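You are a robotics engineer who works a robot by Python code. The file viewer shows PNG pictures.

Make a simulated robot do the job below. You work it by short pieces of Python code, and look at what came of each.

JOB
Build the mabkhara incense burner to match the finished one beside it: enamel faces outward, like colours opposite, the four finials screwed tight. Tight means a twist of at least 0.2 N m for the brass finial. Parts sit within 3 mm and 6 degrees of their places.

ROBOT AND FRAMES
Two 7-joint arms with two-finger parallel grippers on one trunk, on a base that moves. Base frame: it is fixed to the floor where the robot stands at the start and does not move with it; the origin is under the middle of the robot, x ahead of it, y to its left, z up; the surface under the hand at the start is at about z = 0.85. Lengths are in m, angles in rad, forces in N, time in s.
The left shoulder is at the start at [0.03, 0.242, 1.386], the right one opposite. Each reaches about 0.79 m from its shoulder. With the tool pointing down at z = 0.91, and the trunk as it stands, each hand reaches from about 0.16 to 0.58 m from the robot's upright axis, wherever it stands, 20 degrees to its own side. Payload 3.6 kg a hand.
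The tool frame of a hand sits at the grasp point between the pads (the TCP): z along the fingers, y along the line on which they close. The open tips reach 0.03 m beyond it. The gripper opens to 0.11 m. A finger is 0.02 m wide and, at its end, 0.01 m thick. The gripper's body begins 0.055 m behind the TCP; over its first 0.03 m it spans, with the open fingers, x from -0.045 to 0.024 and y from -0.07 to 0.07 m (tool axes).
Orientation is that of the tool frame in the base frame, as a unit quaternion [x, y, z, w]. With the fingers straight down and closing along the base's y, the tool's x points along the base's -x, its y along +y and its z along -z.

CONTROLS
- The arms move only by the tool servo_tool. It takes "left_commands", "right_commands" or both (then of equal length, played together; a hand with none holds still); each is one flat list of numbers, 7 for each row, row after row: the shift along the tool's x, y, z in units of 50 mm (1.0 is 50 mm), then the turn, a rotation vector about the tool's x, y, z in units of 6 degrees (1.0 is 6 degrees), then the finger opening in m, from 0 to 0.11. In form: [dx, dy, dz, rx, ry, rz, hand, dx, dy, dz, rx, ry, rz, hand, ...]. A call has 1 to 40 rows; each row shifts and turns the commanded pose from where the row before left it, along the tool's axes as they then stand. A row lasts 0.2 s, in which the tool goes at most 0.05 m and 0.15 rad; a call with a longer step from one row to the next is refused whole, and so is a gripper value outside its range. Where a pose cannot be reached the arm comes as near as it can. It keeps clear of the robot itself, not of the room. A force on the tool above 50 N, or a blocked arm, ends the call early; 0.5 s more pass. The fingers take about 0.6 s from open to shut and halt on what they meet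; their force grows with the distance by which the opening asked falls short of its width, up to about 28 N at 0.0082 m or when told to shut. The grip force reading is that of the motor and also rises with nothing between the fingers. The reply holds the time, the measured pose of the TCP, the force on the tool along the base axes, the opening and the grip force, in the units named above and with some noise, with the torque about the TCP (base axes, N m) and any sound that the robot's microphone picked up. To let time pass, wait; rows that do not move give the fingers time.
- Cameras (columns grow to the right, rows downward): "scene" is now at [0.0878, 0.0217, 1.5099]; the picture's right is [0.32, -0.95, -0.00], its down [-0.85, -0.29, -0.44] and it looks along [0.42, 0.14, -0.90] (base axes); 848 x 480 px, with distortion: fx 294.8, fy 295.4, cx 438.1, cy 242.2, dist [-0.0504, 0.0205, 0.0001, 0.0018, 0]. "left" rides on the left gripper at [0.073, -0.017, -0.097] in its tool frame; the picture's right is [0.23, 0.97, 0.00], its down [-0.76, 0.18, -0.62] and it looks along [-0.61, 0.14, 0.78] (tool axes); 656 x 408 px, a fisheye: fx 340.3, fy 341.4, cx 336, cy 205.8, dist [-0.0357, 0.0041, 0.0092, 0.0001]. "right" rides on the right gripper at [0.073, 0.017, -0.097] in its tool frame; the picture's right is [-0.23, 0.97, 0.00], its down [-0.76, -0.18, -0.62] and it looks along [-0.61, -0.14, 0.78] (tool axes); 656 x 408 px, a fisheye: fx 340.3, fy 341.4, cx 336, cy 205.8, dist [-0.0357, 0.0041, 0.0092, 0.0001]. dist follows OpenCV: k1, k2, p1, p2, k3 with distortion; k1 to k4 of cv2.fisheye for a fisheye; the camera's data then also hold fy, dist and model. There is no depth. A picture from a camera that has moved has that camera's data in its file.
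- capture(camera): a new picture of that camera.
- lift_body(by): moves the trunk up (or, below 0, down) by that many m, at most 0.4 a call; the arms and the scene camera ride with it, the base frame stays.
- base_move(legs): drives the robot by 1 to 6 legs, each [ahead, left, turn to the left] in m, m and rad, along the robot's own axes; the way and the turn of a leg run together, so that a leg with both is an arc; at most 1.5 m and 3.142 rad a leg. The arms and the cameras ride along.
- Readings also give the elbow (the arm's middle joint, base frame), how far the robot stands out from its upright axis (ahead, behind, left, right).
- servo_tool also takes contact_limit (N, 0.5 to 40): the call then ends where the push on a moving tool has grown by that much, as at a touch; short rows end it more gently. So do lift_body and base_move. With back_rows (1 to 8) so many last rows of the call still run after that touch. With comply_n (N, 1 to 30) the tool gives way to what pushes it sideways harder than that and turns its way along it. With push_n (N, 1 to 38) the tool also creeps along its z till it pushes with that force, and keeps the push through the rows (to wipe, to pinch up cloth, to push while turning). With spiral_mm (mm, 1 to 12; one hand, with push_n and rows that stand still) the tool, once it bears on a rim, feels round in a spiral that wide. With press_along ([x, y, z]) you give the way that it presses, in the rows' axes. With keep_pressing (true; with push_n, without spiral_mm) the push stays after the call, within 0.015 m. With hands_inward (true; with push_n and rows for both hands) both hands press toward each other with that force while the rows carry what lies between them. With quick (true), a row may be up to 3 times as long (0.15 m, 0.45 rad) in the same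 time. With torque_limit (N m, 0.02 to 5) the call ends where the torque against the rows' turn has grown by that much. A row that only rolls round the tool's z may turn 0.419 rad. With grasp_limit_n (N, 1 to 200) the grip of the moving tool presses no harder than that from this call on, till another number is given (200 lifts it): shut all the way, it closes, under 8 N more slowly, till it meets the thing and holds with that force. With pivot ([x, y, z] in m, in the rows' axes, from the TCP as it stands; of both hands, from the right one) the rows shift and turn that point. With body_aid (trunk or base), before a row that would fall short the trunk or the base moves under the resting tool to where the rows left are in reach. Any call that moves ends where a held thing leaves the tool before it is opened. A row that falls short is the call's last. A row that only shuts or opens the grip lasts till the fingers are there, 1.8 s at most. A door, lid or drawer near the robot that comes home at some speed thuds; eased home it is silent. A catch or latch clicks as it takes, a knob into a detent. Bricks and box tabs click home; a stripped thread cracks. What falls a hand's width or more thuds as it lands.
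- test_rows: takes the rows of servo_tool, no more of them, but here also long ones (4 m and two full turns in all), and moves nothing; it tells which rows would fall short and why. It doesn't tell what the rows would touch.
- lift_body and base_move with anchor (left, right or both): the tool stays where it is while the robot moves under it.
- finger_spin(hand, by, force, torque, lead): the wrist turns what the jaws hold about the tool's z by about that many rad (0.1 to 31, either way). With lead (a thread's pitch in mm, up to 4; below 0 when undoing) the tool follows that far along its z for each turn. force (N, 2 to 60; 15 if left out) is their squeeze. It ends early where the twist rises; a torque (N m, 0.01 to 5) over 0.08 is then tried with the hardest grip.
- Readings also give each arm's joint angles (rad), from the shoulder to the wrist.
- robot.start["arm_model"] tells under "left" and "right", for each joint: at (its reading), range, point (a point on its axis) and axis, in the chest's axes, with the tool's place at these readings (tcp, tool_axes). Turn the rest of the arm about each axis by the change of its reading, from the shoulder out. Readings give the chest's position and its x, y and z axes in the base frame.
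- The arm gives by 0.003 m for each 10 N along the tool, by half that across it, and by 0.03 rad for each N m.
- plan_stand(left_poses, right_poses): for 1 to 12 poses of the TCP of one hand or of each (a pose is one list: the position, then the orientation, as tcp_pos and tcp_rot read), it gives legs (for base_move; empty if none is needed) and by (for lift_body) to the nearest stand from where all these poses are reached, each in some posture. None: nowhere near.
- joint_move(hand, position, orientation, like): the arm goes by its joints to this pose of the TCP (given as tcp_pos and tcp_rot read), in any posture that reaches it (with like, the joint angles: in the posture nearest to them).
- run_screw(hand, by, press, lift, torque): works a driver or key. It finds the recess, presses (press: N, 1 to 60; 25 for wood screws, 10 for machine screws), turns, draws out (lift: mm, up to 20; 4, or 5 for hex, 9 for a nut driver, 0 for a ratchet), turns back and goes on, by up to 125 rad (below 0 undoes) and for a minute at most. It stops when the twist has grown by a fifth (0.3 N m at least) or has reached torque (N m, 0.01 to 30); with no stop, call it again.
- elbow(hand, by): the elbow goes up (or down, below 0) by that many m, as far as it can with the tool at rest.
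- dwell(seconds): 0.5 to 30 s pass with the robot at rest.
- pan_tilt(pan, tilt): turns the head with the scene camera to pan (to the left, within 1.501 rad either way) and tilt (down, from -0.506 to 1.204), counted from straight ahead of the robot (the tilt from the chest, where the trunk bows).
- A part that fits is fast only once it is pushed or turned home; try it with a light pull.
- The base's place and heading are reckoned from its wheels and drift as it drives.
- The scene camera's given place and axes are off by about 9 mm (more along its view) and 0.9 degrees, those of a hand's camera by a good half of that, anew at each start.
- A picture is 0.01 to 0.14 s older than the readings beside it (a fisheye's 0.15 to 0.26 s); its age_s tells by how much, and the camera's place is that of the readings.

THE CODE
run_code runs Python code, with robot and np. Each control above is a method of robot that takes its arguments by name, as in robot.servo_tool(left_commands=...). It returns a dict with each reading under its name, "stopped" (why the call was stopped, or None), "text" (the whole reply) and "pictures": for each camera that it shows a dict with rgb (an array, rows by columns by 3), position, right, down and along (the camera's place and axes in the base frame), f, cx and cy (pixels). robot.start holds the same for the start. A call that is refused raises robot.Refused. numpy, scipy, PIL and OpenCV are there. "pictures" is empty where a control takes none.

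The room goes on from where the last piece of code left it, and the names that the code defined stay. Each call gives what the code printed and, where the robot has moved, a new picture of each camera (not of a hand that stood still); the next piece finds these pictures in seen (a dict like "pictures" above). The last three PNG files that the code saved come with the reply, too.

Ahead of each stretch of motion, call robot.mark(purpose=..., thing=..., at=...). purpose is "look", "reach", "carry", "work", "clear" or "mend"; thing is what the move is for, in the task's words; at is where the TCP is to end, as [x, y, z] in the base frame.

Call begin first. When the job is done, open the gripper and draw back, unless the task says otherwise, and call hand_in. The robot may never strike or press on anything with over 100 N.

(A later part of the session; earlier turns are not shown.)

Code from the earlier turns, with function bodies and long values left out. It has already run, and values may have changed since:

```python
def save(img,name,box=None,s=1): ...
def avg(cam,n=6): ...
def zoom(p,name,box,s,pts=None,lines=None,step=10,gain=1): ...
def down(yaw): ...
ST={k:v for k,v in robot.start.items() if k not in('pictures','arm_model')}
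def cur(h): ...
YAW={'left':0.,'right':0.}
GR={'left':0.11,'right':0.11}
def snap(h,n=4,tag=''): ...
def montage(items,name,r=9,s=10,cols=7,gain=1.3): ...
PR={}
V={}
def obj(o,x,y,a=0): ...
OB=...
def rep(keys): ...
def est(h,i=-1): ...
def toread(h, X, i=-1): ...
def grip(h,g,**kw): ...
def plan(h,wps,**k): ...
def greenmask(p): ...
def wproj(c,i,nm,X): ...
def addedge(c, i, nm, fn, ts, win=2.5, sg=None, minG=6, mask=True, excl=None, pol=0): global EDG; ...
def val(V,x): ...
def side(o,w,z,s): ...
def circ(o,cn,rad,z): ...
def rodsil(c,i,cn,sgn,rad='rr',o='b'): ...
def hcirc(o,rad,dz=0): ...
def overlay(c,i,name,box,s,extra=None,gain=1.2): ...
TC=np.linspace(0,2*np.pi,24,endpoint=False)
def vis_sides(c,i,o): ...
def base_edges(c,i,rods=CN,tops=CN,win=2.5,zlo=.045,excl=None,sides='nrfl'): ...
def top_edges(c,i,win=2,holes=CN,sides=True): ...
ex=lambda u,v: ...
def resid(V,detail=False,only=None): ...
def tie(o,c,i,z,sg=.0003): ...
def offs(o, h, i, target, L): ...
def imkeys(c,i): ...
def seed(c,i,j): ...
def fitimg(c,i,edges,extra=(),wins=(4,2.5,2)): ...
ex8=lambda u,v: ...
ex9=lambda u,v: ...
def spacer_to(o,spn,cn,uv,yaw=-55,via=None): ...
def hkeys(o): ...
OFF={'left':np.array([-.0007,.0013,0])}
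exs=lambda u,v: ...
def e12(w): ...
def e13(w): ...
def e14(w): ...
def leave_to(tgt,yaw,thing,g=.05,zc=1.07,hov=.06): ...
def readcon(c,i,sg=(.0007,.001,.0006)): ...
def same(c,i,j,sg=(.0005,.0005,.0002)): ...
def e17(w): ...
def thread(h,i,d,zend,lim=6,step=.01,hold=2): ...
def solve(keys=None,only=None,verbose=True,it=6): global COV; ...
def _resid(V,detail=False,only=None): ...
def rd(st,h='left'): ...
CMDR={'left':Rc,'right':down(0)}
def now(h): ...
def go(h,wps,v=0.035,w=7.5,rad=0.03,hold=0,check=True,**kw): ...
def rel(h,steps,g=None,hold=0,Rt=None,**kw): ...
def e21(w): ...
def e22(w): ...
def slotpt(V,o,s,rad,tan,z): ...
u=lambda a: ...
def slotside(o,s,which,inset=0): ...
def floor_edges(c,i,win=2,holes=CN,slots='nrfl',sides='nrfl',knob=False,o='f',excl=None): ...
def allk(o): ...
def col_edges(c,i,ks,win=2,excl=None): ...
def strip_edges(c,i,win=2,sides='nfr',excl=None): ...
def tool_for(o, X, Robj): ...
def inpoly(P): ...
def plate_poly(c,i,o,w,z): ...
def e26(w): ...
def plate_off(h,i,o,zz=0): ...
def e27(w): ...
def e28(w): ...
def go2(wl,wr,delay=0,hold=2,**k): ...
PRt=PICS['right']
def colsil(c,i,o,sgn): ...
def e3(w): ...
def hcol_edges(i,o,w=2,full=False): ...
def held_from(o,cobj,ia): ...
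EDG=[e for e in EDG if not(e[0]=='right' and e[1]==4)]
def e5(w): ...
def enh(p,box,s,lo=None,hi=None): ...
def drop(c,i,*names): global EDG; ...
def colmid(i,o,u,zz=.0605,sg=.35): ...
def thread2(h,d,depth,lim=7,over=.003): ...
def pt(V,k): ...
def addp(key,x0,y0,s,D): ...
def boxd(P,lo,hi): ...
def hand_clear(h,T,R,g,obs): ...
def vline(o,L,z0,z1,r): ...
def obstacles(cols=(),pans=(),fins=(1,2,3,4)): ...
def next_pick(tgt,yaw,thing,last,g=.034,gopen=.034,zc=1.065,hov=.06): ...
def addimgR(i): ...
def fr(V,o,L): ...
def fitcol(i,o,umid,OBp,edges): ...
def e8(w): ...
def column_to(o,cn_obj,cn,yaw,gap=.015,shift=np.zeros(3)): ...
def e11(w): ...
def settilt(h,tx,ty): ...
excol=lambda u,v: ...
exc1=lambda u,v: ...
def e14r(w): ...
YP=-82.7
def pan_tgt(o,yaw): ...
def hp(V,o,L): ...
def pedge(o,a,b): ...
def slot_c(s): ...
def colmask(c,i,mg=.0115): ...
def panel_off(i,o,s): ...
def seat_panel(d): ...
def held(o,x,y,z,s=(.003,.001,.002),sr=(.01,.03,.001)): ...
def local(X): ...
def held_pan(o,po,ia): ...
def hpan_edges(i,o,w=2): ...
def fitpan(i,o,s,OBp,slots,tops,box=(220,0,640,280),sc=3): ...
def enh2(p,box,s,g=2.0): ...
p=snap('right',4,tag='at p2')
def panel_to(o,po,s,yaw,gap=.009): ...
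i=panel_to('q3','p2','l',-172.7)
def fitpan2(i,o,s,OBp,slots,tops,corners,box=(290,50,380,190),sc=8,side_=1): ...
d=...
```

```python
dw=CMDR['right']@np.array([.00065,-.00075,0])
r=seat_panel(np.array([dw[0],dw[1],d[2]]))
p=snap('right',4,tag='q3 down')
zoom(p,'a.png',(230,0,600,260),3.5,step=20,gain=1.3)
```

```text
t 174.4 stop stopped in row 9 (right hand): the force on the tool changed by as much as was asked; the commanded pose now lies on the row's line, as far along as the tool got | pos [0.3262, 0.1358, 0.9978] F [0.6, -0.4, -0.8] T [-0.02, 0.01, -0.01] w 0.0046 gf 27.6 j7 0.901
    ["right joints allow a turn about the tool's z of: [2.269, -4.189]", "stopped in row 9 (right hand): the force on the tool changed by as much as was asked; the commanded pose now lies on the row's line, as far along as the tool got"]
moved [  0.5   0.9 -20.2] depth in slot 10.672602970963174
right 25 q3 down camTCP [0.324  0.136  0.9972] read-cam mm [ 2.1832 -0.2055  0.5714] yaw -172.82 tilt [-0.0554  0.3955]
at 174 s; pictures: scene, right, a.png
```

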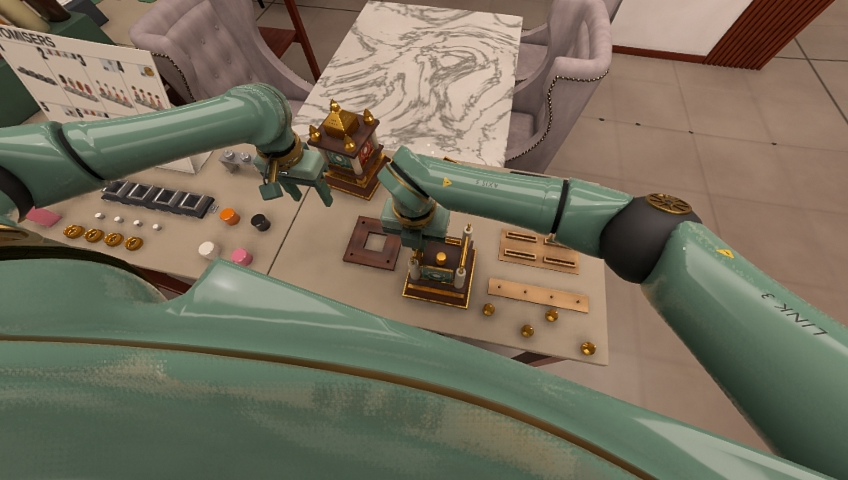

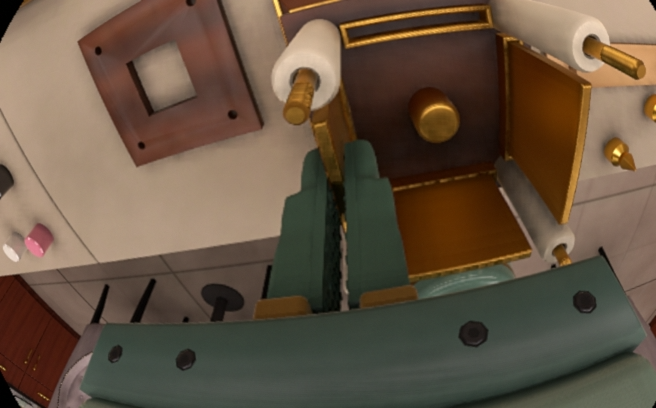

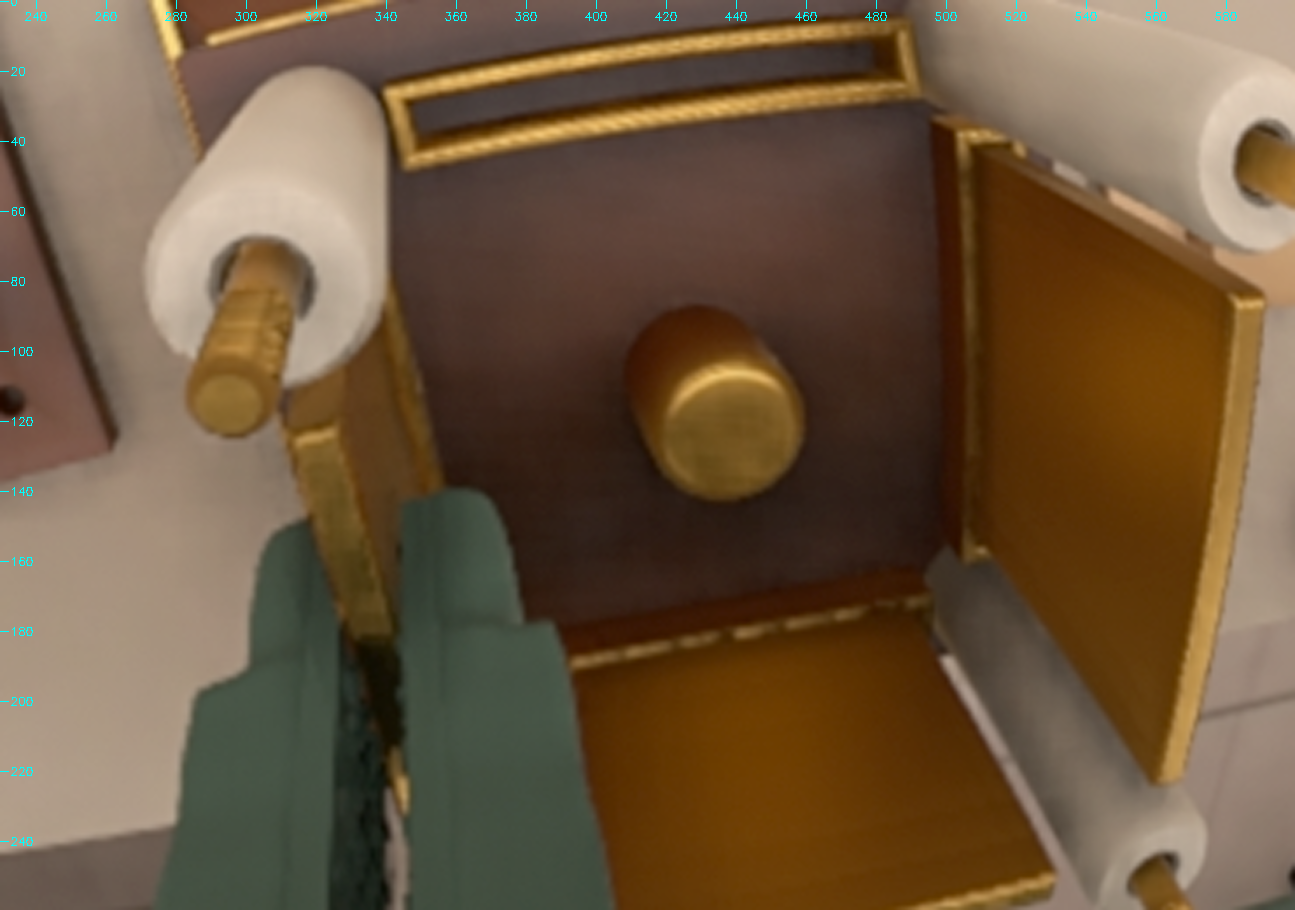

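```python
print(cur('right'), cur('left'), YAW, GR)
```

```text
(array([0.3262, 0.1358, 0.9978]), array([[ 0.9921,  0.1258,  0.0016],
       [ 0.1257, -0.992 ,  0.0061],
       [ 0.0024, -0.0059, -1.    ]])) (array([0.3423, 0.379 , 1.0293]), array([[-0.9913, -0.1317, -0.0019],
       [-0.1317,  0.9913, -0.0021],
       [ 0.0021, -0.0019, -1.    ]])) {'left': 7.3, 'right': -172.7} {'left': 0.06, 'right': 0}
at 174 s; pictures: none, as the robot has not moved
```

```python
from PIL import Image
s=avg('scene',4);Image.fromarray(np.clip(s['rgb'],0,255).astype(np.uint8)).resize((1696,960),Image.LANCZOS).save('a.png')
s2=avg('right',3);Image.fromarray(np.clip(s2['rgb'],0,255).astype(np.uint8)).resize((1312,816),Image.LANCZOS).save('b.png')
```

```text
at 174 s; pictures: a.png, b.png
```

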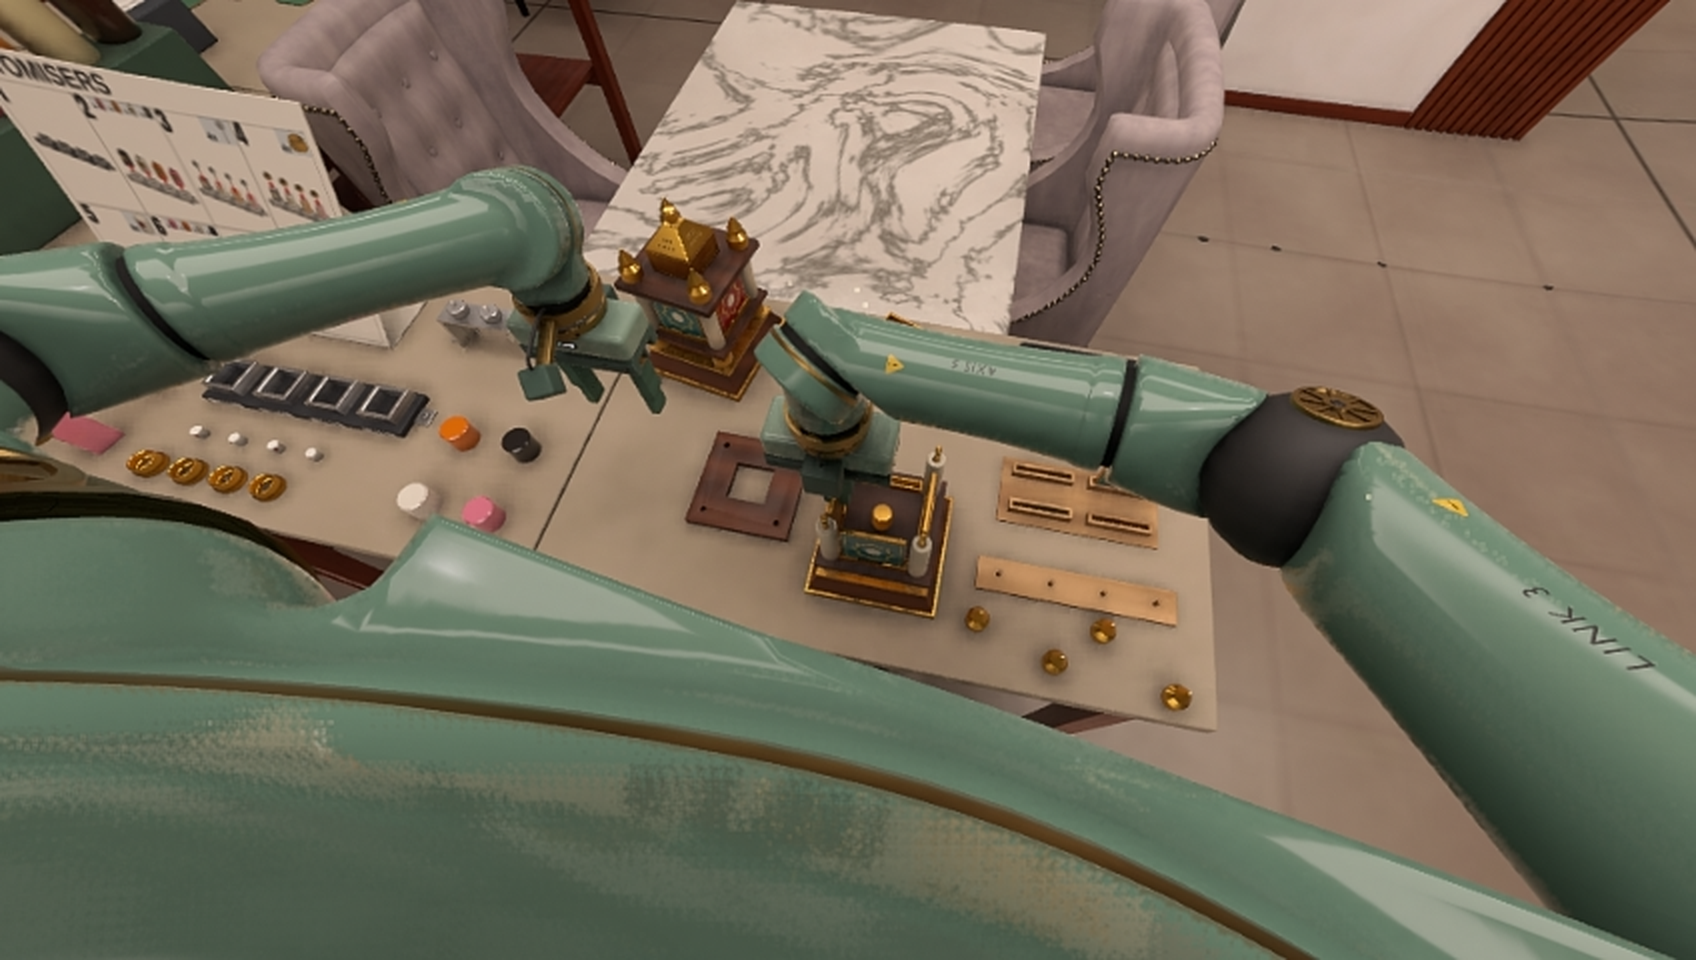

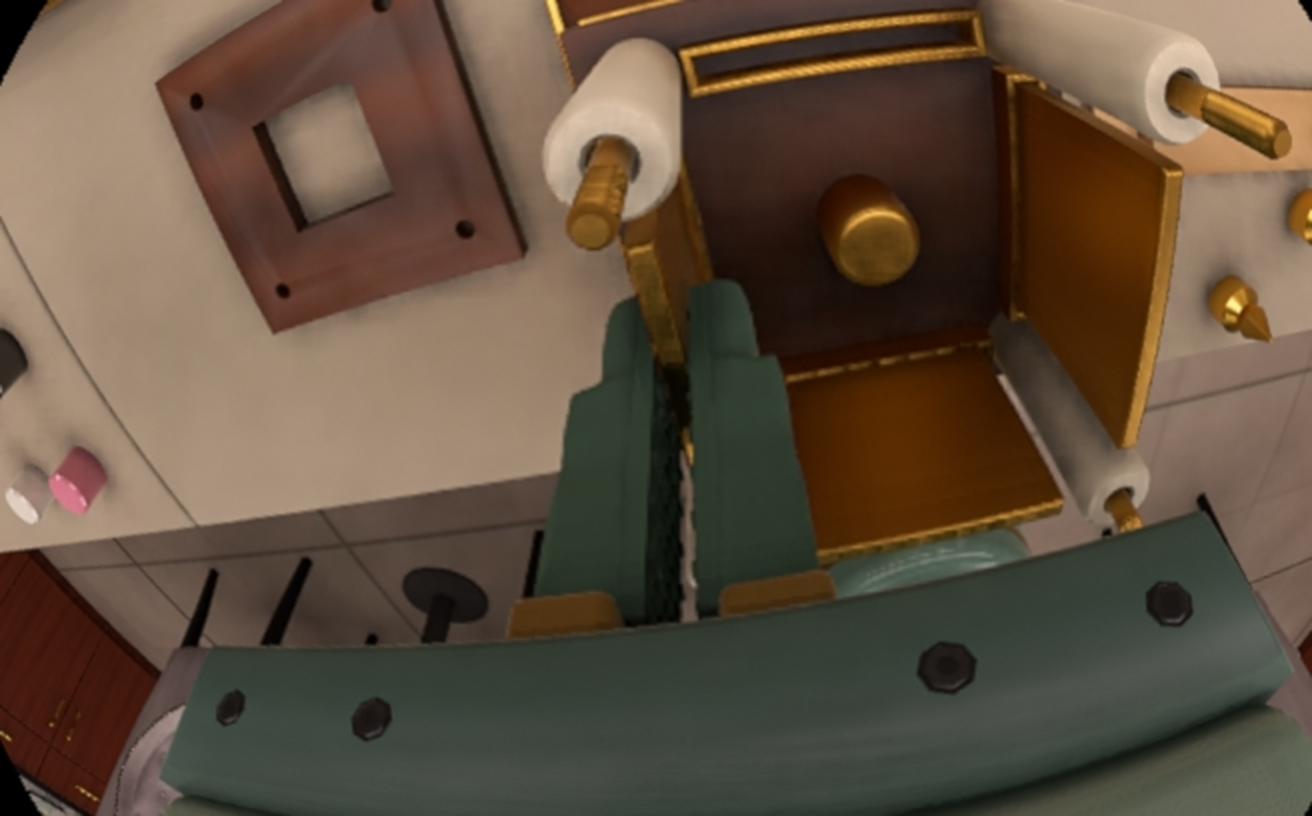

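```python
def test_wps(h,wps,**k):
    rows=plan(h,wps,v=.14,w=25,rad=.02);t=robot.test_rows(**{h+'_commands':rows})['text'];return len(rows)//7,t
p0=cur('right')[0];tg=pan_tgt('p4',0);print(tg, slot_c('f'))
over=slot_c('f')+[0,0,.084]
for yp,yq in((-82.7,-262.7),(-262.7,-82.7)):
    w=[(np.r_[p0[:2],1.075],-172.7,.03),(np.r_[tg[:2],1.075],yp,.03),(tg,yp,.03)]
    print(yp,test_wps('right',w))
    w+=[(np.r_[tg[:2],1.02],yp,0),(np.r_[tg[:2],1.12],yp+(yq-yp)*.2,0),(np.r_[over[:2],1.12],yq,0),(over,yq,0),(over-[0,0,.02],yq,0)]
    print(yp,yq,test_wps('right',w))
print(ST.get('right_joints'),[k for k in ST])
```

```text
[ 0.4942 -0.1645  0.9289] [0.3767 0.0966 0.9339]
-82.7 (8, 'every row is in reach')
-82.7 -262.7 (16, 'every row is in reach')
-262.7 (8, 'every row is in reach')
-262.7 -82.7 (16, 'every row is in reach')
None ['stopped', 'text', 't', 'left_tcp_pos', 'left_tcp_rot', 'left_contact_force', 'left_ft_torque', 'left_gripper_width', 'left_gripper_force', 'left_joint angles', 'left_elbow', 'right_tcp_pos', 'right_tcp_rot', 'right_contact_force', 'right_ft_torque', 'right_gripper_width', 'right_gripper_force', 'right_joint angles', 'right_elbow', 'trunk travel left (down, up)', 'robot x, y, heading', 'stands out', 'chest position', 'chest axes', 'head pan, tilt', "left joints allow a turn about the tool's z of", 'left_mean force', 'right_mean force', 'stopped in row 5 (left hand)', 'stopped in row 9 (left hand)', 'stopped in row 8 (left hand)', 'stopped in row 20 (left hand)', "right joints allow a turn about the tool's z of", 'stopped in row 21 (right hand)', 'stopped in row 8 (right hand)', 'stopped in row 4 (right hand)', 'stopped in row 9 (right hand)']
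at 174 s; pictures: scene
```

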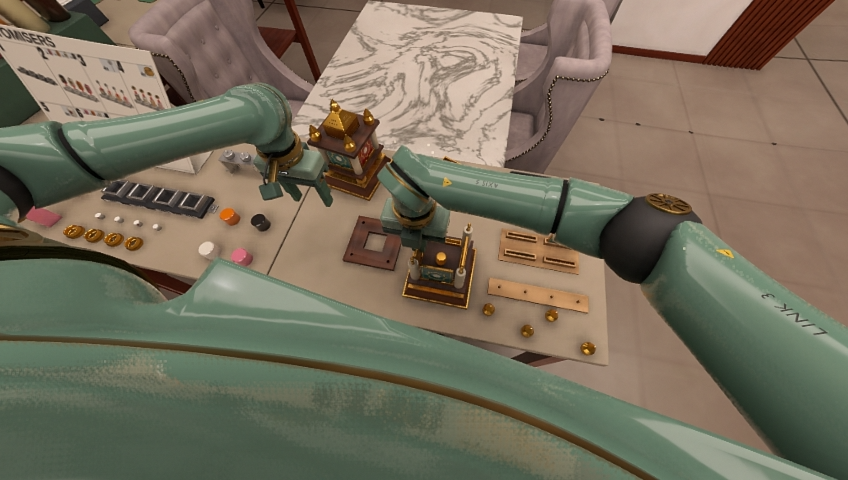

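```python
tg=pan_tgt('p4',YP)
r=next_pick(tg,YP,'teal enamel panel','red enamel panel',g=.028,gopen=.028)
p=snap('right',6,tag='at p4');zoom(p,'a.png',(250,60,450,330),4,step=20,gain=1.2)
zoom(p,'b.png',(0,0,656,408),2,step=50,gain=1.2)
```

```text
t 175.0 stop None | pos [0.3247, 0.1368, 0.9969] F [0.2, -0.1, -0.3] T [0.02, -0.03, 0.03] w 0.0282 gf 0.1 j7 0.902
    ['left_mean force: [0.12, 0.36, 0.05]', 'right_mean force: [0.22, -0.15, -0.3]', "right joints allow a turn about the tool's z of: [2.269, -4.189]"]
t 179.6 stop None | pos [0.4948, -0.1644, 0.9293] F [0.0, 0.4, -0.4] T [0.0, -0.03, 0.0] w 0.0282 gf 0.0 j7 -1.189
    ['left_mean force: [0.24, -0.07, -0.14]', 'right_mean force: [0.13, 0.39, -0.49]', "right joints allow a turn about the tool's z of: [4.538, -1.745]"]
right 26 at p4 camTCP [ 0.4928 -0.1649  0.9299] read-cam mm [ 1.9988  0.5093 -0.5746] yaw -82.79 tilt [0.2371 0.2264]
at 180 s; pictures: scene, right, a.png, b.png
```

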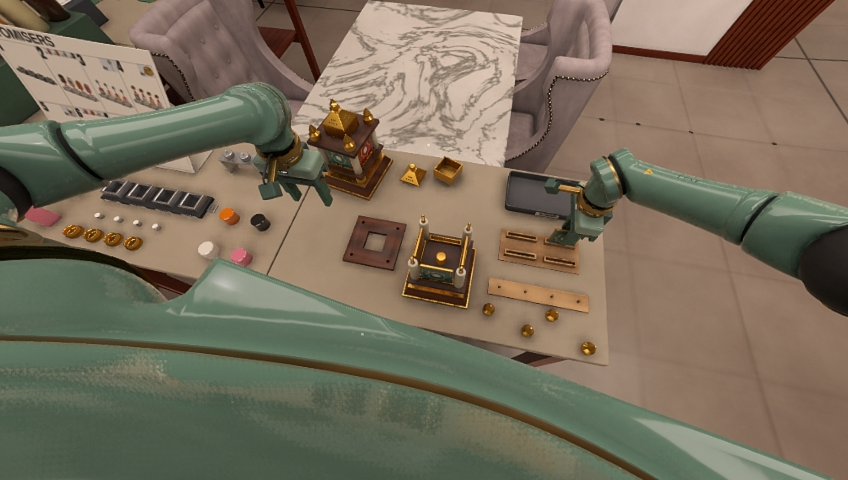

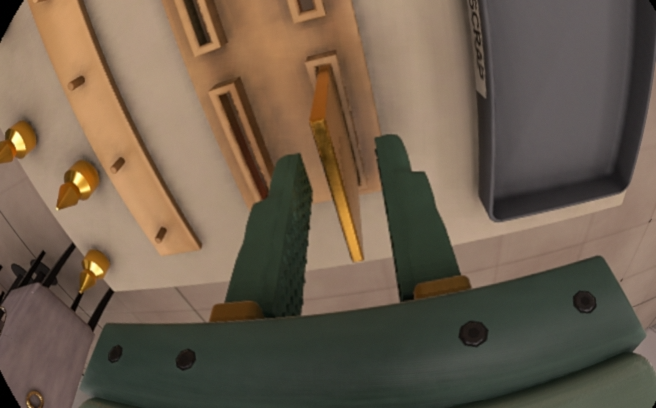

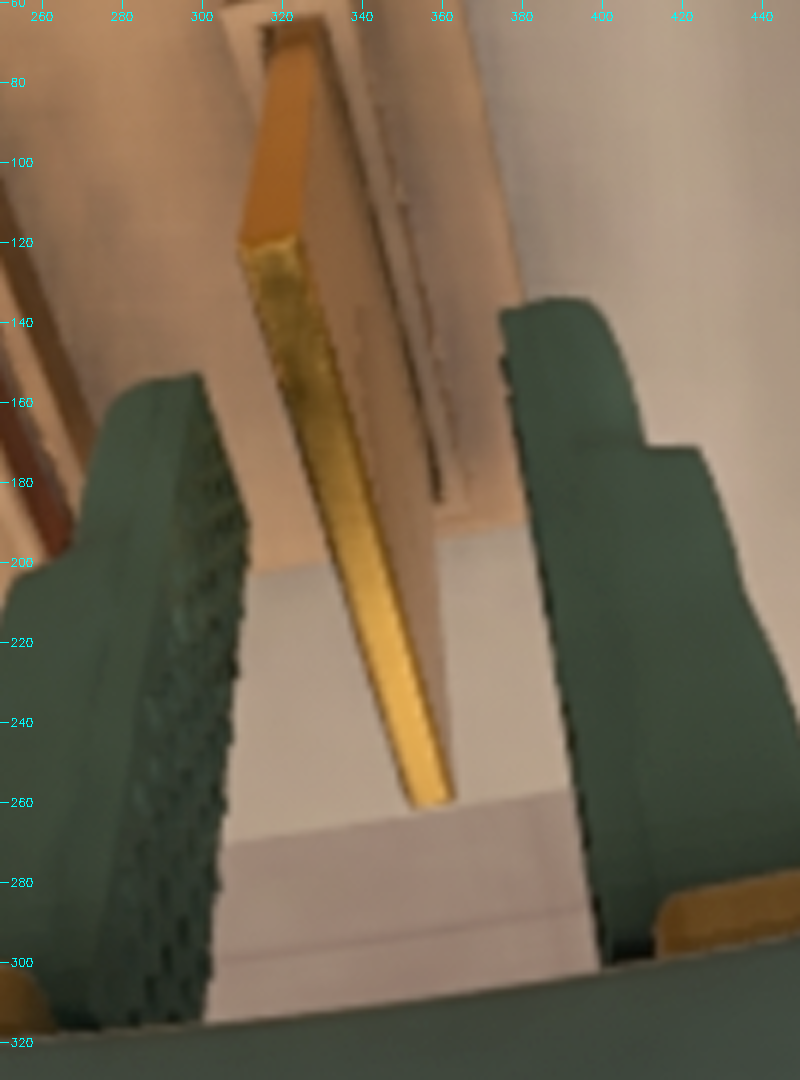

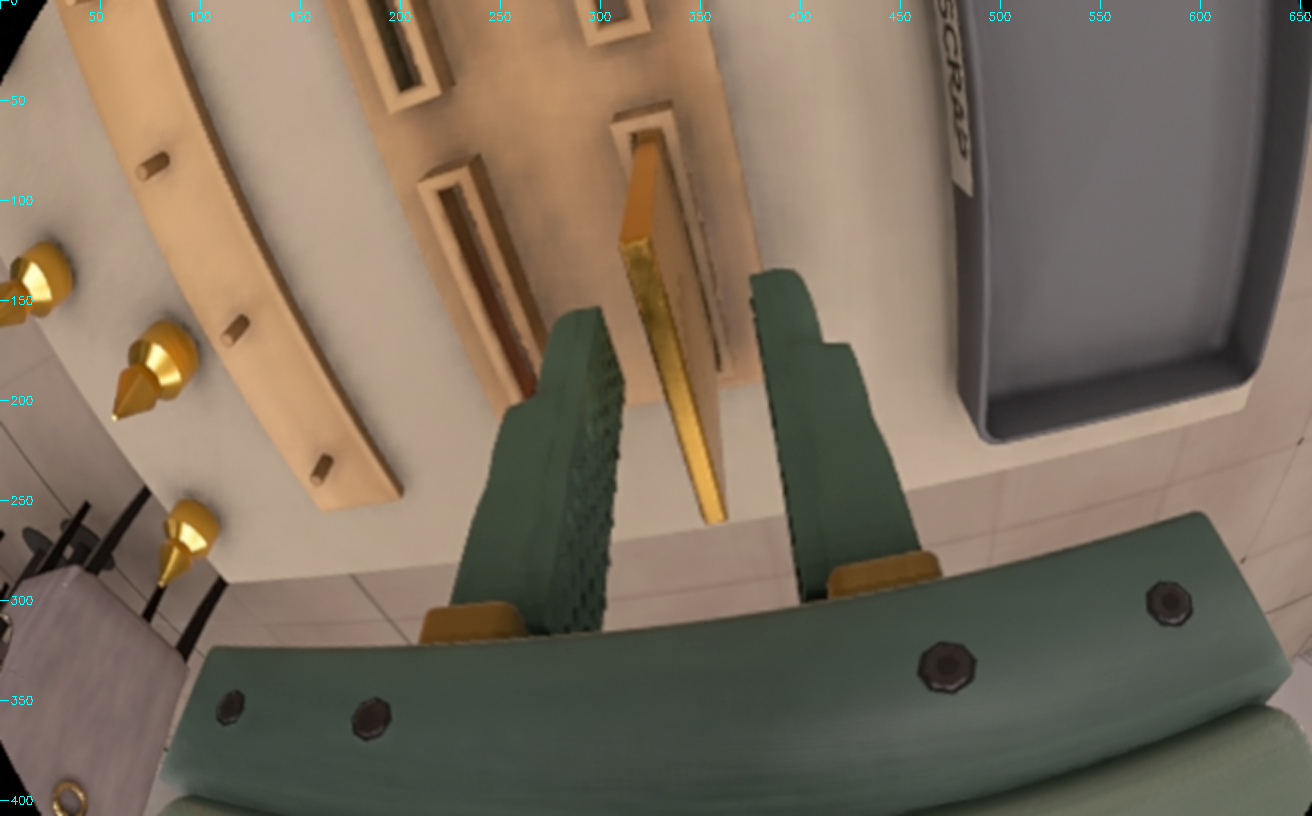

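```python
i=26;addimgR(i)
OB[('right',i)]={'p4_nl':(309.5,120.7),'p4_fl':(324.3,118.0),'p4_nr':(352.7,261.5),'p4_fr':(363,260.3),'strip_nr':(161.5,254.5),'strip_fr':(201.5,247.5),'fin3':(57.5,209),'fin4':(81,292)}
for k,u in OB[('right',i)].items():
    try: print(k,u,wproj('right',i,'w',np.atleast_2d(pt(V,k))))
    except Exception as e: print(k,e)
```

```text
p4_nl (309.5, 120.7) [[318.4288 120.0436]]
p4_fl (324.3, 118.0) [[331.979  117.0635]]
p4_nr (352.7, 261.5) [[358.129  260.2237]]
p4_fr (363, 260.3) [[368.2614 258.5377]]
strip_nr (161.5, 254.5) [[165.022  254.2724]]
strip_fr (201.5, 247.5) [[204.6102 247.982 ]]
fin3 (57.5, 209) [[ 60.4876 208.1511]]
fin4 (81, 292) [[ 82.3437 290.851 ]]
at 180 s; pictures: none, as the robot has not moved
```

```python
solve(imkeys('right',i)+['p4_x','p4_y','p4_a'],only={('right',i)});rep(['p4_x','p4_y','p4_a']);print(est('right',i)[0])
i=panel_to('q4','p4','f',-262.7)
p=PRt[i];zoom(p,'a.png',(290,50,380,190),8,step=10,gain=1.2);zoom(p,'b.png',(0,0,656,408),2,step=50,gain=1.2)
```

```text
rms 0.78 med 0.41 prior chi2 2.4
p4_x=494.39±0.44  p4_y=-165.33±0.47  p4_a=7.22±0.23
[ 0.4949 -0.1654  0.929 ]
in hand [ 0.1623 -0.478   5.0971] [-0.1522 -0.2979]
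30 every row is in reach
t 180.2 stop None | pos [0.495, -0.1644, 0.929] F [-0.9, -0.8, 0.5] T [-0.03, 0.01, 0.03] w 0.0042 gf 27.9 j7 -1.192
    ['left_mean force: [0.13, 0.13, -0.35]', 'right_mean force: [-0.34, 0.04, 0.12]', "right joints allow a turn about the tool's z of: [4.538, -1.745]"]
t 186.9 stop None | pos [0.3771, 0.0962, 1.0191] F [-0.8, 0.8, -1.8] T [0.03, -0.01, -0.02] w 0.0042 gf 27.8 j7 2.337
    ['left_mean force: [0.15, -0.18, -0.22]', 'right_mean force: [-0.55, -0.11, -1.23]', "right joints allow a turn about the tool's z of: [0.873, -5.585]"]
right 27 over slot f camTCP [0.3756 0.0969 1.0171] read-cam mm [ 1.4754 -0.6605  1.995 ] yaw 97.20 tilt [0.069  0.4551]
at 187 s; pictures: scene, right, a.png, b.png
```

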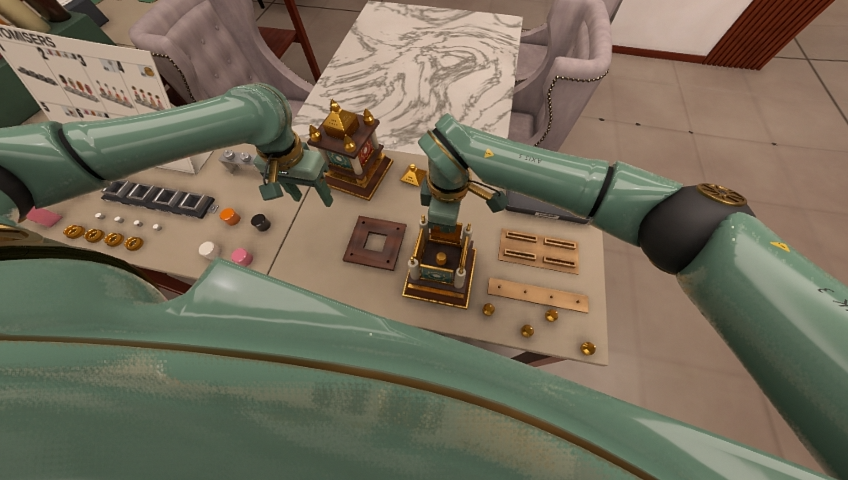

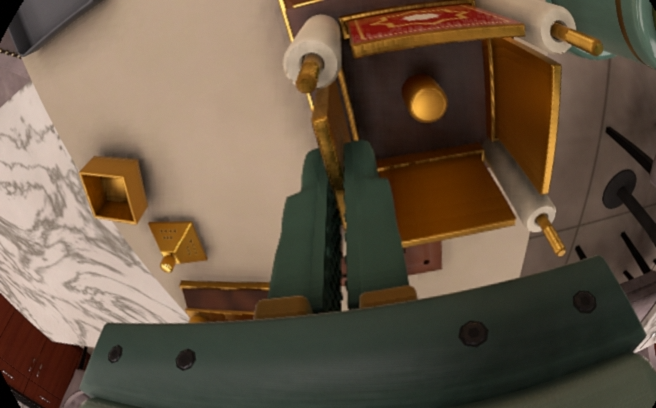

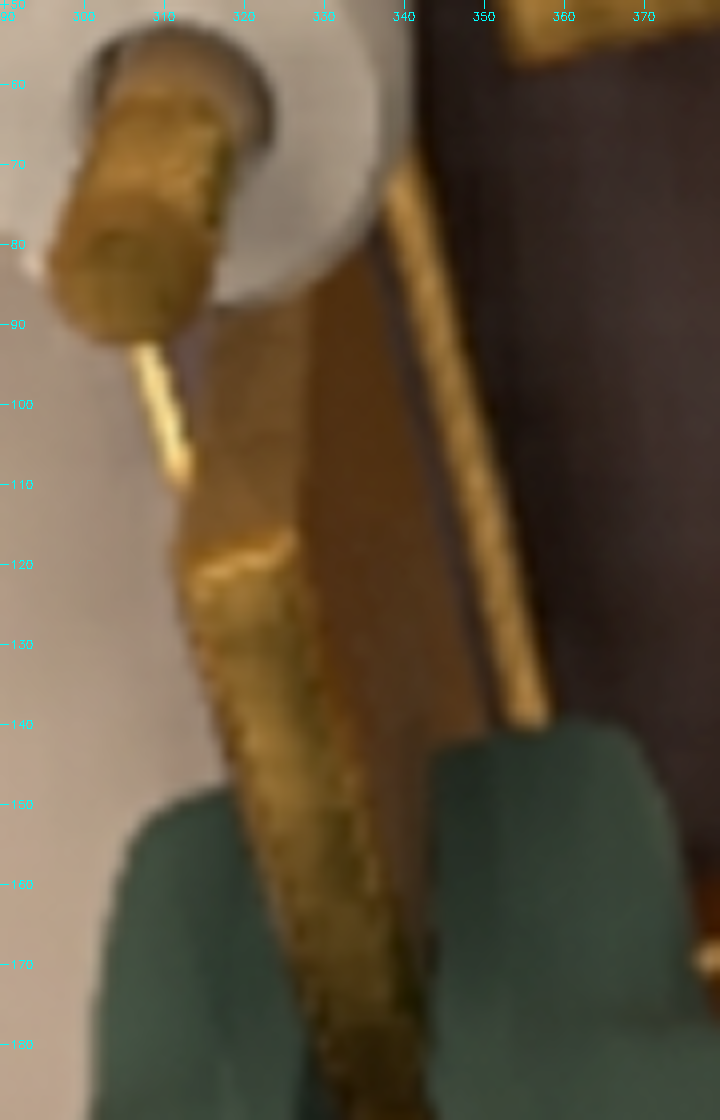

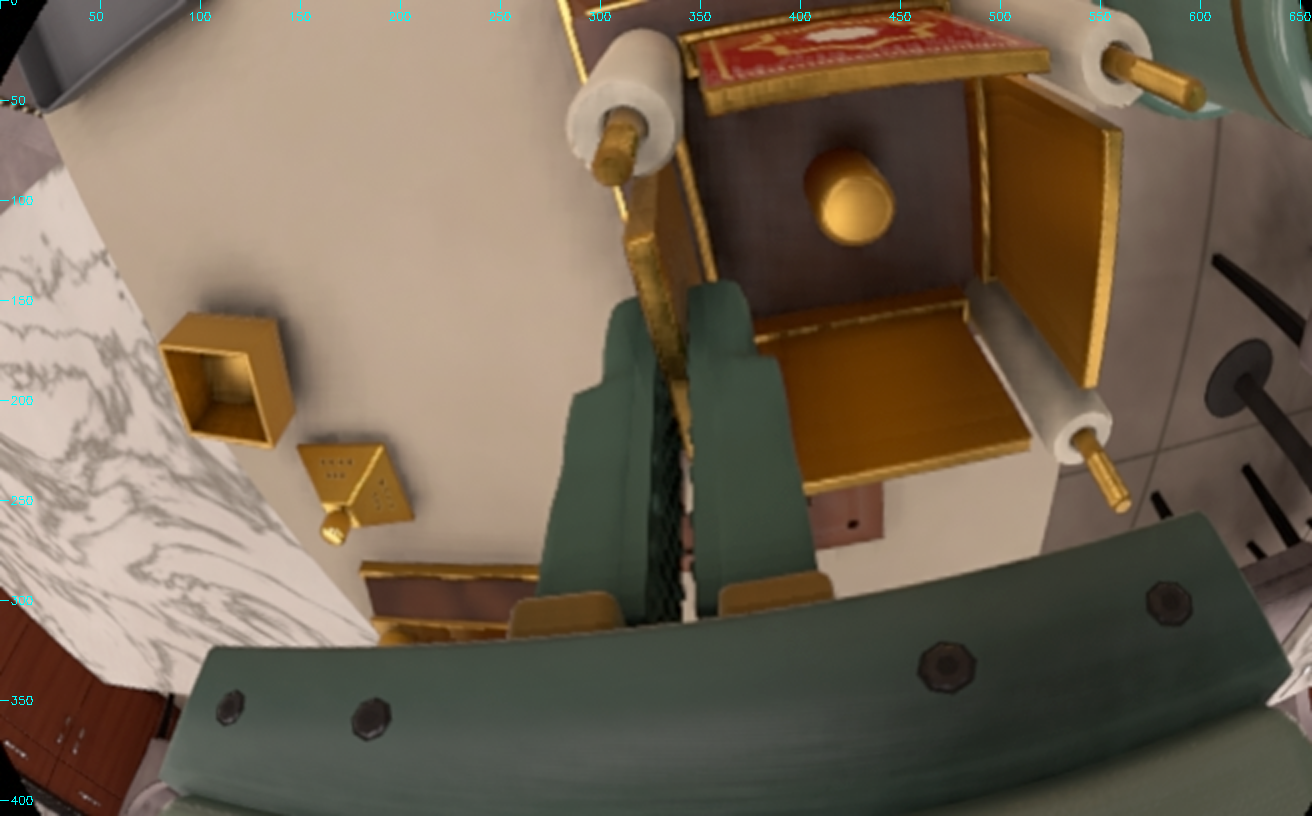

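```python
zoom(PRt[27],'a.png',(530,0,630,80),8,step=10,gain=1.2);zoom(PRt[27],'b.png',(510,190,590,270),8,step=10,gain=1.2)
montage if False else None
ims=[]
for j in (17,20,24,27):
    zoom(PRt[j],'t.png',(290,50,380,150),5,step=10,gain=1.3);ims.append(np.array(Image.open('t.png')))
Image.fromarray(np.hstack(ims)).save('c.png')
```

```text
at 187 s; pictures: b.png, t.png, c.png
```

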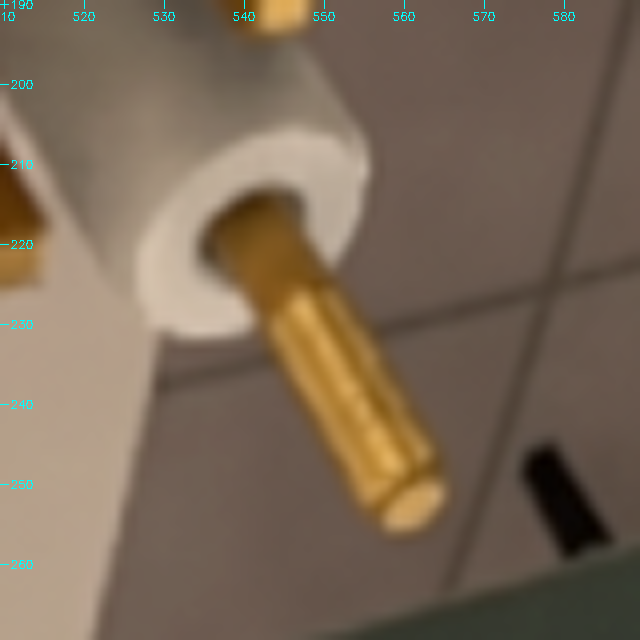

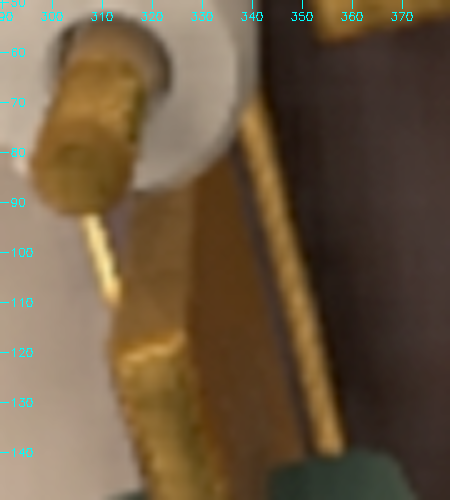

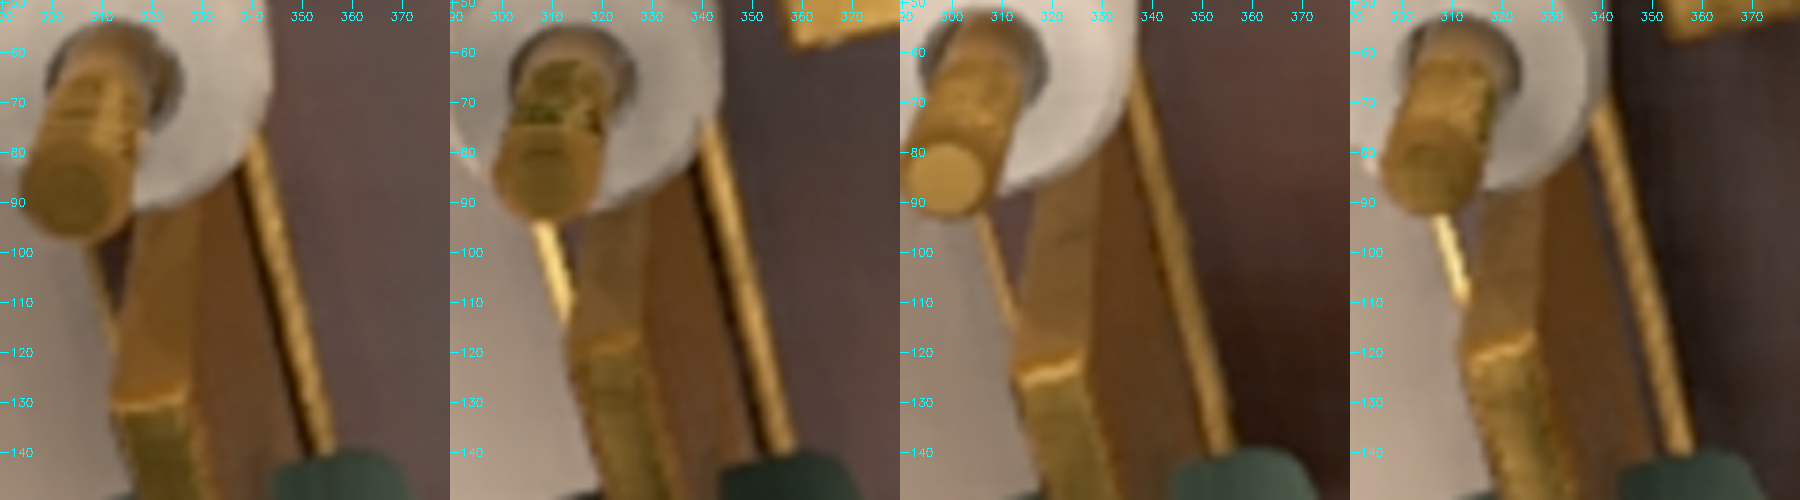

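```python
d=fitpan2(27,'q4','f',{'rt_fr':(306,83.7),'rt_nr':(598,47.3),'rt_nl':(561,252.8)},'f',['nl'],[(312.5,122),(326.7,117.5)])
for j,o,s in((17,'q1','n'),(20,'q2','r'),(24,'q3','l')):
    panel_off(j,o,s)
for j in (17,20,24,27):
    im=PRt[j]['rgb'].astype(float)
    print(j,[ (v, (lambda row:340+np.sum(np.arange(len(row))*np.clip(row-row.max()*.5,0,None))/np.sum(np.clip(row-row.max()*.5,0,None)))(im[v,340:362,0]-im[v,340:362,2]).round(2)) for v in (100,110,120,130)])
```

```text
rms 0.62 med 0.46 prior chi2 2.2
rms 1.12 med 0.4 prior chi2 2.9
rms 1.12 med 0.45 prior chi2 2.9
right#27_t0=1.24±0.12  right#27_t1=-0.10±0.14  right#27_t2=0.54±0.14  right#27_r0=0.15±0.04  right#27_r1=0.03±0.06  right#27_r2=-0.07±0.04
T [ 376.8694   96.7557 1017.649 ] read-T [ 0.2306 -0.5557  1.451 ]
rms 1.09 med 0.42 prior chi2 0.3
q4_X=-0.13±0.10  q4_Y=0.25±0.09  q4_Z=5.10±0.00  q4_r0=0.40±0.00  q4_r1=-0.15±0.00  q4_r2=0.00±0.00
model bottom edge [341.6171 347.8536]
offset [-0.4495 -1.3177 -8.6296] tool [1.3413 0.6262 8.615 ] yaw 0.14 end dz -0.83
offset [ 0.6614  0.7484 -8.1672] tool [0.6638 0.7375 8.168 ] yaw -0.59 end dz 0.34
offset [-0.1491  1.1629 -7.2269] tool [0.0115 1.1478 7.2309] yaw -0.36 end dz -0.29
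offset [ 0.7708  0.4399 -9.5274] tool [ 0.8465 -0.2839  9.5269] yaw 0.08 end dz -0.61
17 [(100, np.float64(344.97)), (110, np.float64(347.55)), (120, np.float64(349.98)), (130, np.float64(351.45))]
20 [(100, np.float64(347.07)), (110, np.float64(349.23)), (120, np.float64(351.64)), (130, np.float64(351.5))]
24 [(100, np.float64(343.66)), (110, np.float64(345.44)), (120, np.float64(348.15)), (130, np.float64(351.45))]
27 [(100, np.float64(346.43)), (110, np.float64(348.78)), (120, np.float64(350.99)), (130, np.float64(353.12))]
at 187 s; pictures: a.png
```

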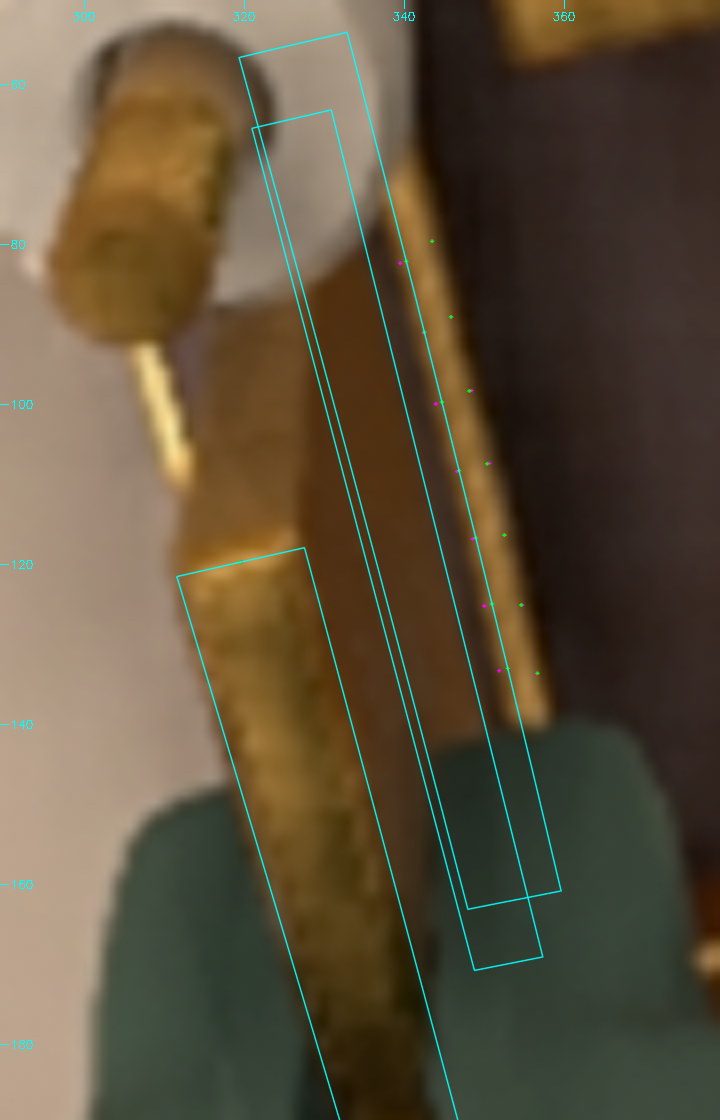

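```python
T,Rt=est('right',27);d2=d+Rt@[0,-.0003,0];print(d2*1000)
r=seat_panel(d2)
p=snap('right',4,tag='q4 down');zoom(p,'b.png',(0,0,656,408),2,step=50,gain=1.2)
```

```text
[-0.1518 -1.2804 -8.629 ]
t 189.3 stop stopped in row 9 (right hand): the force on the tool changed by as much as was asked; the commanded pose now lies on the row's line, as far along as the tool got | pos [0.3763, 0.0961, 0.9981] F [0.4, 0.9, 0.4] T [0.05, -0.04, 0.02] w 0.0042 gf 27.8 j7 2.334
    ["right joints allow a turn about the tool's z of: [0.873, -5.585]", "stopped in row 9 (right hand): the force on the tool changed by as much as was asked; the commanded pose now lies on the row's line, as far along as the tool got"]
moved [ -0.8  -0.1 -21. ] depth in slot 12.370967365320503
right 28 q4 down camTCP [0.3764 0.0959 0.9987] read-cam mm [-0.124   0.1663 -0.5978] yaw 97.23 tilt [0.0331 0.3773]
at 189 s; pictures: scene, right, b.png
```

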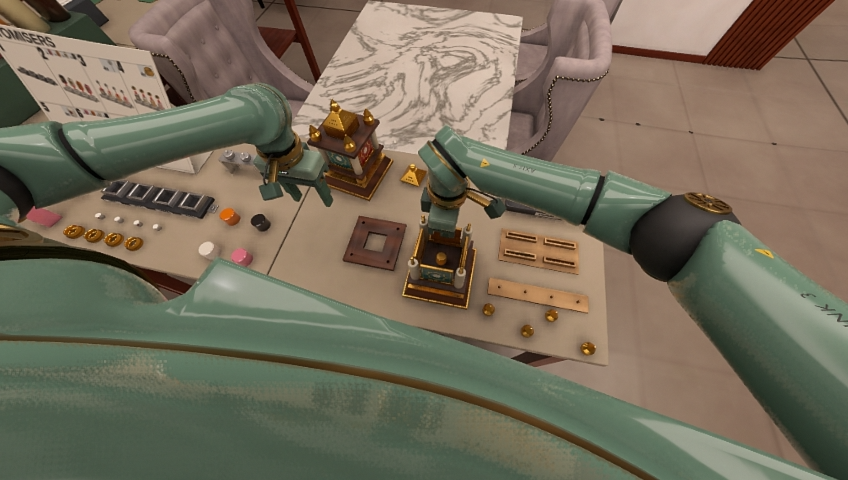

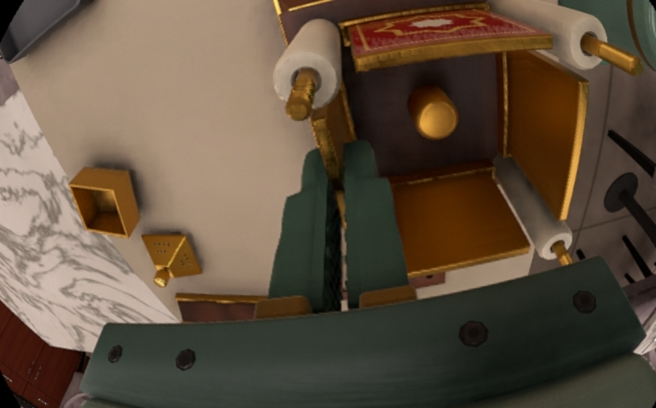

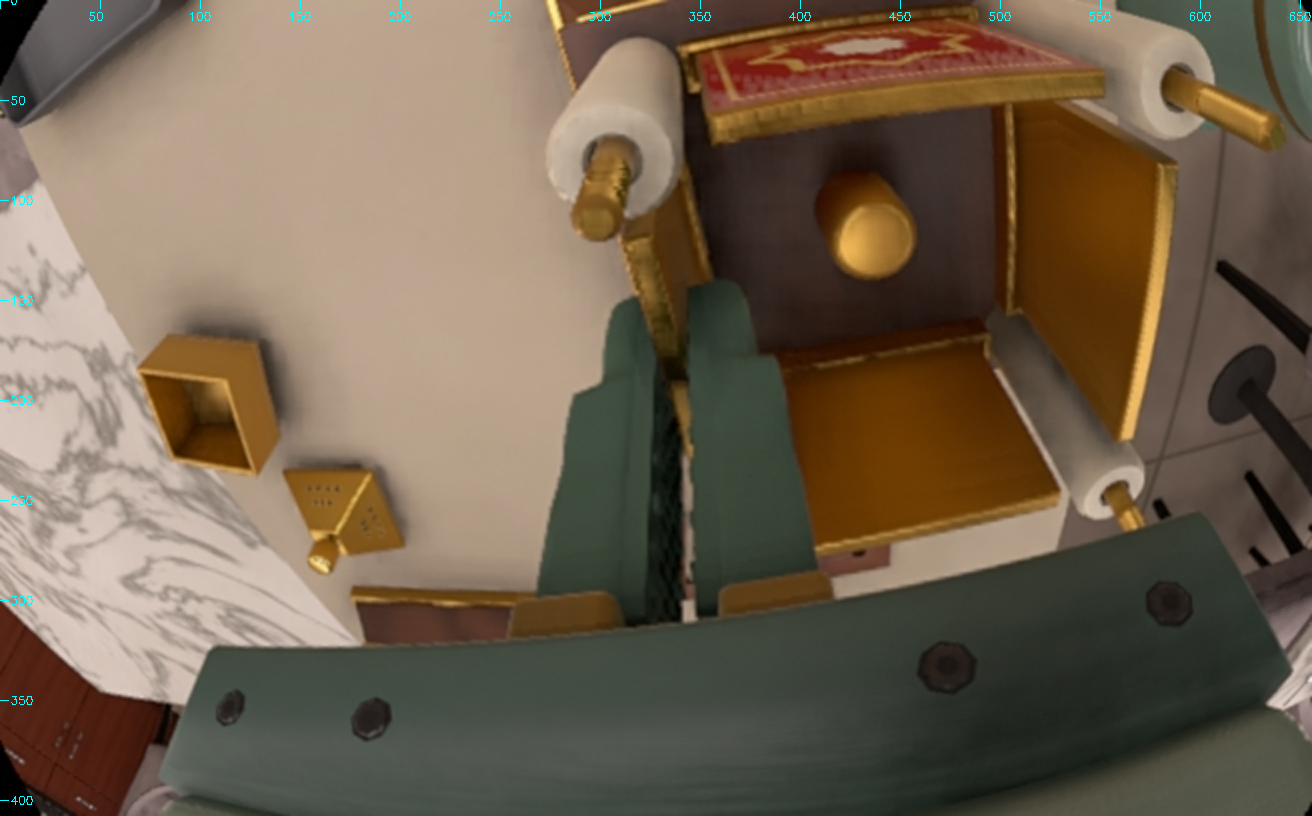

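```python
print({k:round(v,5) for k,v in V.items() if k.startswith(('t_','fin','th','tt','ts','m_','lid','bowl','U'))})
print({k:round(COV[k],5) for k in COV if k.startswith(('t_','fin','th','tt','ts'))})
ims=[]
for j in range(len(PRt)):
    for k in (1,2,3,4):
        try:
            u=wproj('right',j,'w',np.array([pt(V,f'fin{k}')-[0,0,.02]]))[0]
            T,Rt=est('right',j);dist=np.linalg.norm(pt(V,f'fin{k}')-(T+Rt@[.073,.017,-.097]))
            if 30<u[0]<626 and 30<u[1]<290 and dist<.22: print(j,k,u.round(),round(dist,3))
        except Exception as e: pass
```

```text
{'t_x': 0.35366, 't_y': 0.26995, 't_a': 0.12802, 'm_x': 0.54216, 'm_y': 0.41001, 'm_a': -0.04681, 'lid_x': 0.57763, 'lid_y': 0.25439, 'lid_a': -0.06503, 'bowl_x': 0.59, 'bowl_y': 0.165, 'bowl_a': -0.2618, 'ts': 0.06391, 'tt': 0.00973, 'lids': 0.0288, 'lidh': 0.00851, 'thr': 0.00372, 'fin1_x': 0.2791, 'fin1_y': -0.03918, 'fin1_a': 0.0, 'fin2_x': 0.26055, 'fin2_y': -0.13025, 'fin2_a': 0.0, 'fin3_x': 0.31113, 'fin3_y': -0.17502, 'fin3_a': 0.0, 'fin4_x': 0.26577, 'fin4_y': -0.25912, 'fin4_a': 0.0}
{'t_x': np.float64(0.00027), 't_y': np.float64(0.00023), 't_a': np.float64(0.00083), 'ts': np.float64(5e-05), 'tt': np.float64(0.00023), 'thr': np.float64(2e-05), 'fin1_x': np.float64(0.00034), 'fin1_y': np.float64(0.00033), 'fin1_a': np.float64(0.3), 'fin2_x': np.float64(0.00039), 'fin2_y': np.float64(0.00041), 'fin2_a': np.float64(0.3), 'fin3_x': np.float64(0.00039), 'fin3_y': np.float64(0.00045), 'fin3_a': np.float64(0.3), 'fin4_x': np.float64(0.00053), 'fin4_y': np.float64(0.00076), 'fin4_a': np.float64(0.3)}
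3 1 [131.  85.] 0.179
4 1 [131.  87.] 0.178
10 3 [121. 110.] 0.193
16 1 [ 68. 123.] 0.21
23 3 [118. 173.] 0.208
at 189 s; pictures: none, as the robot has not moved
```

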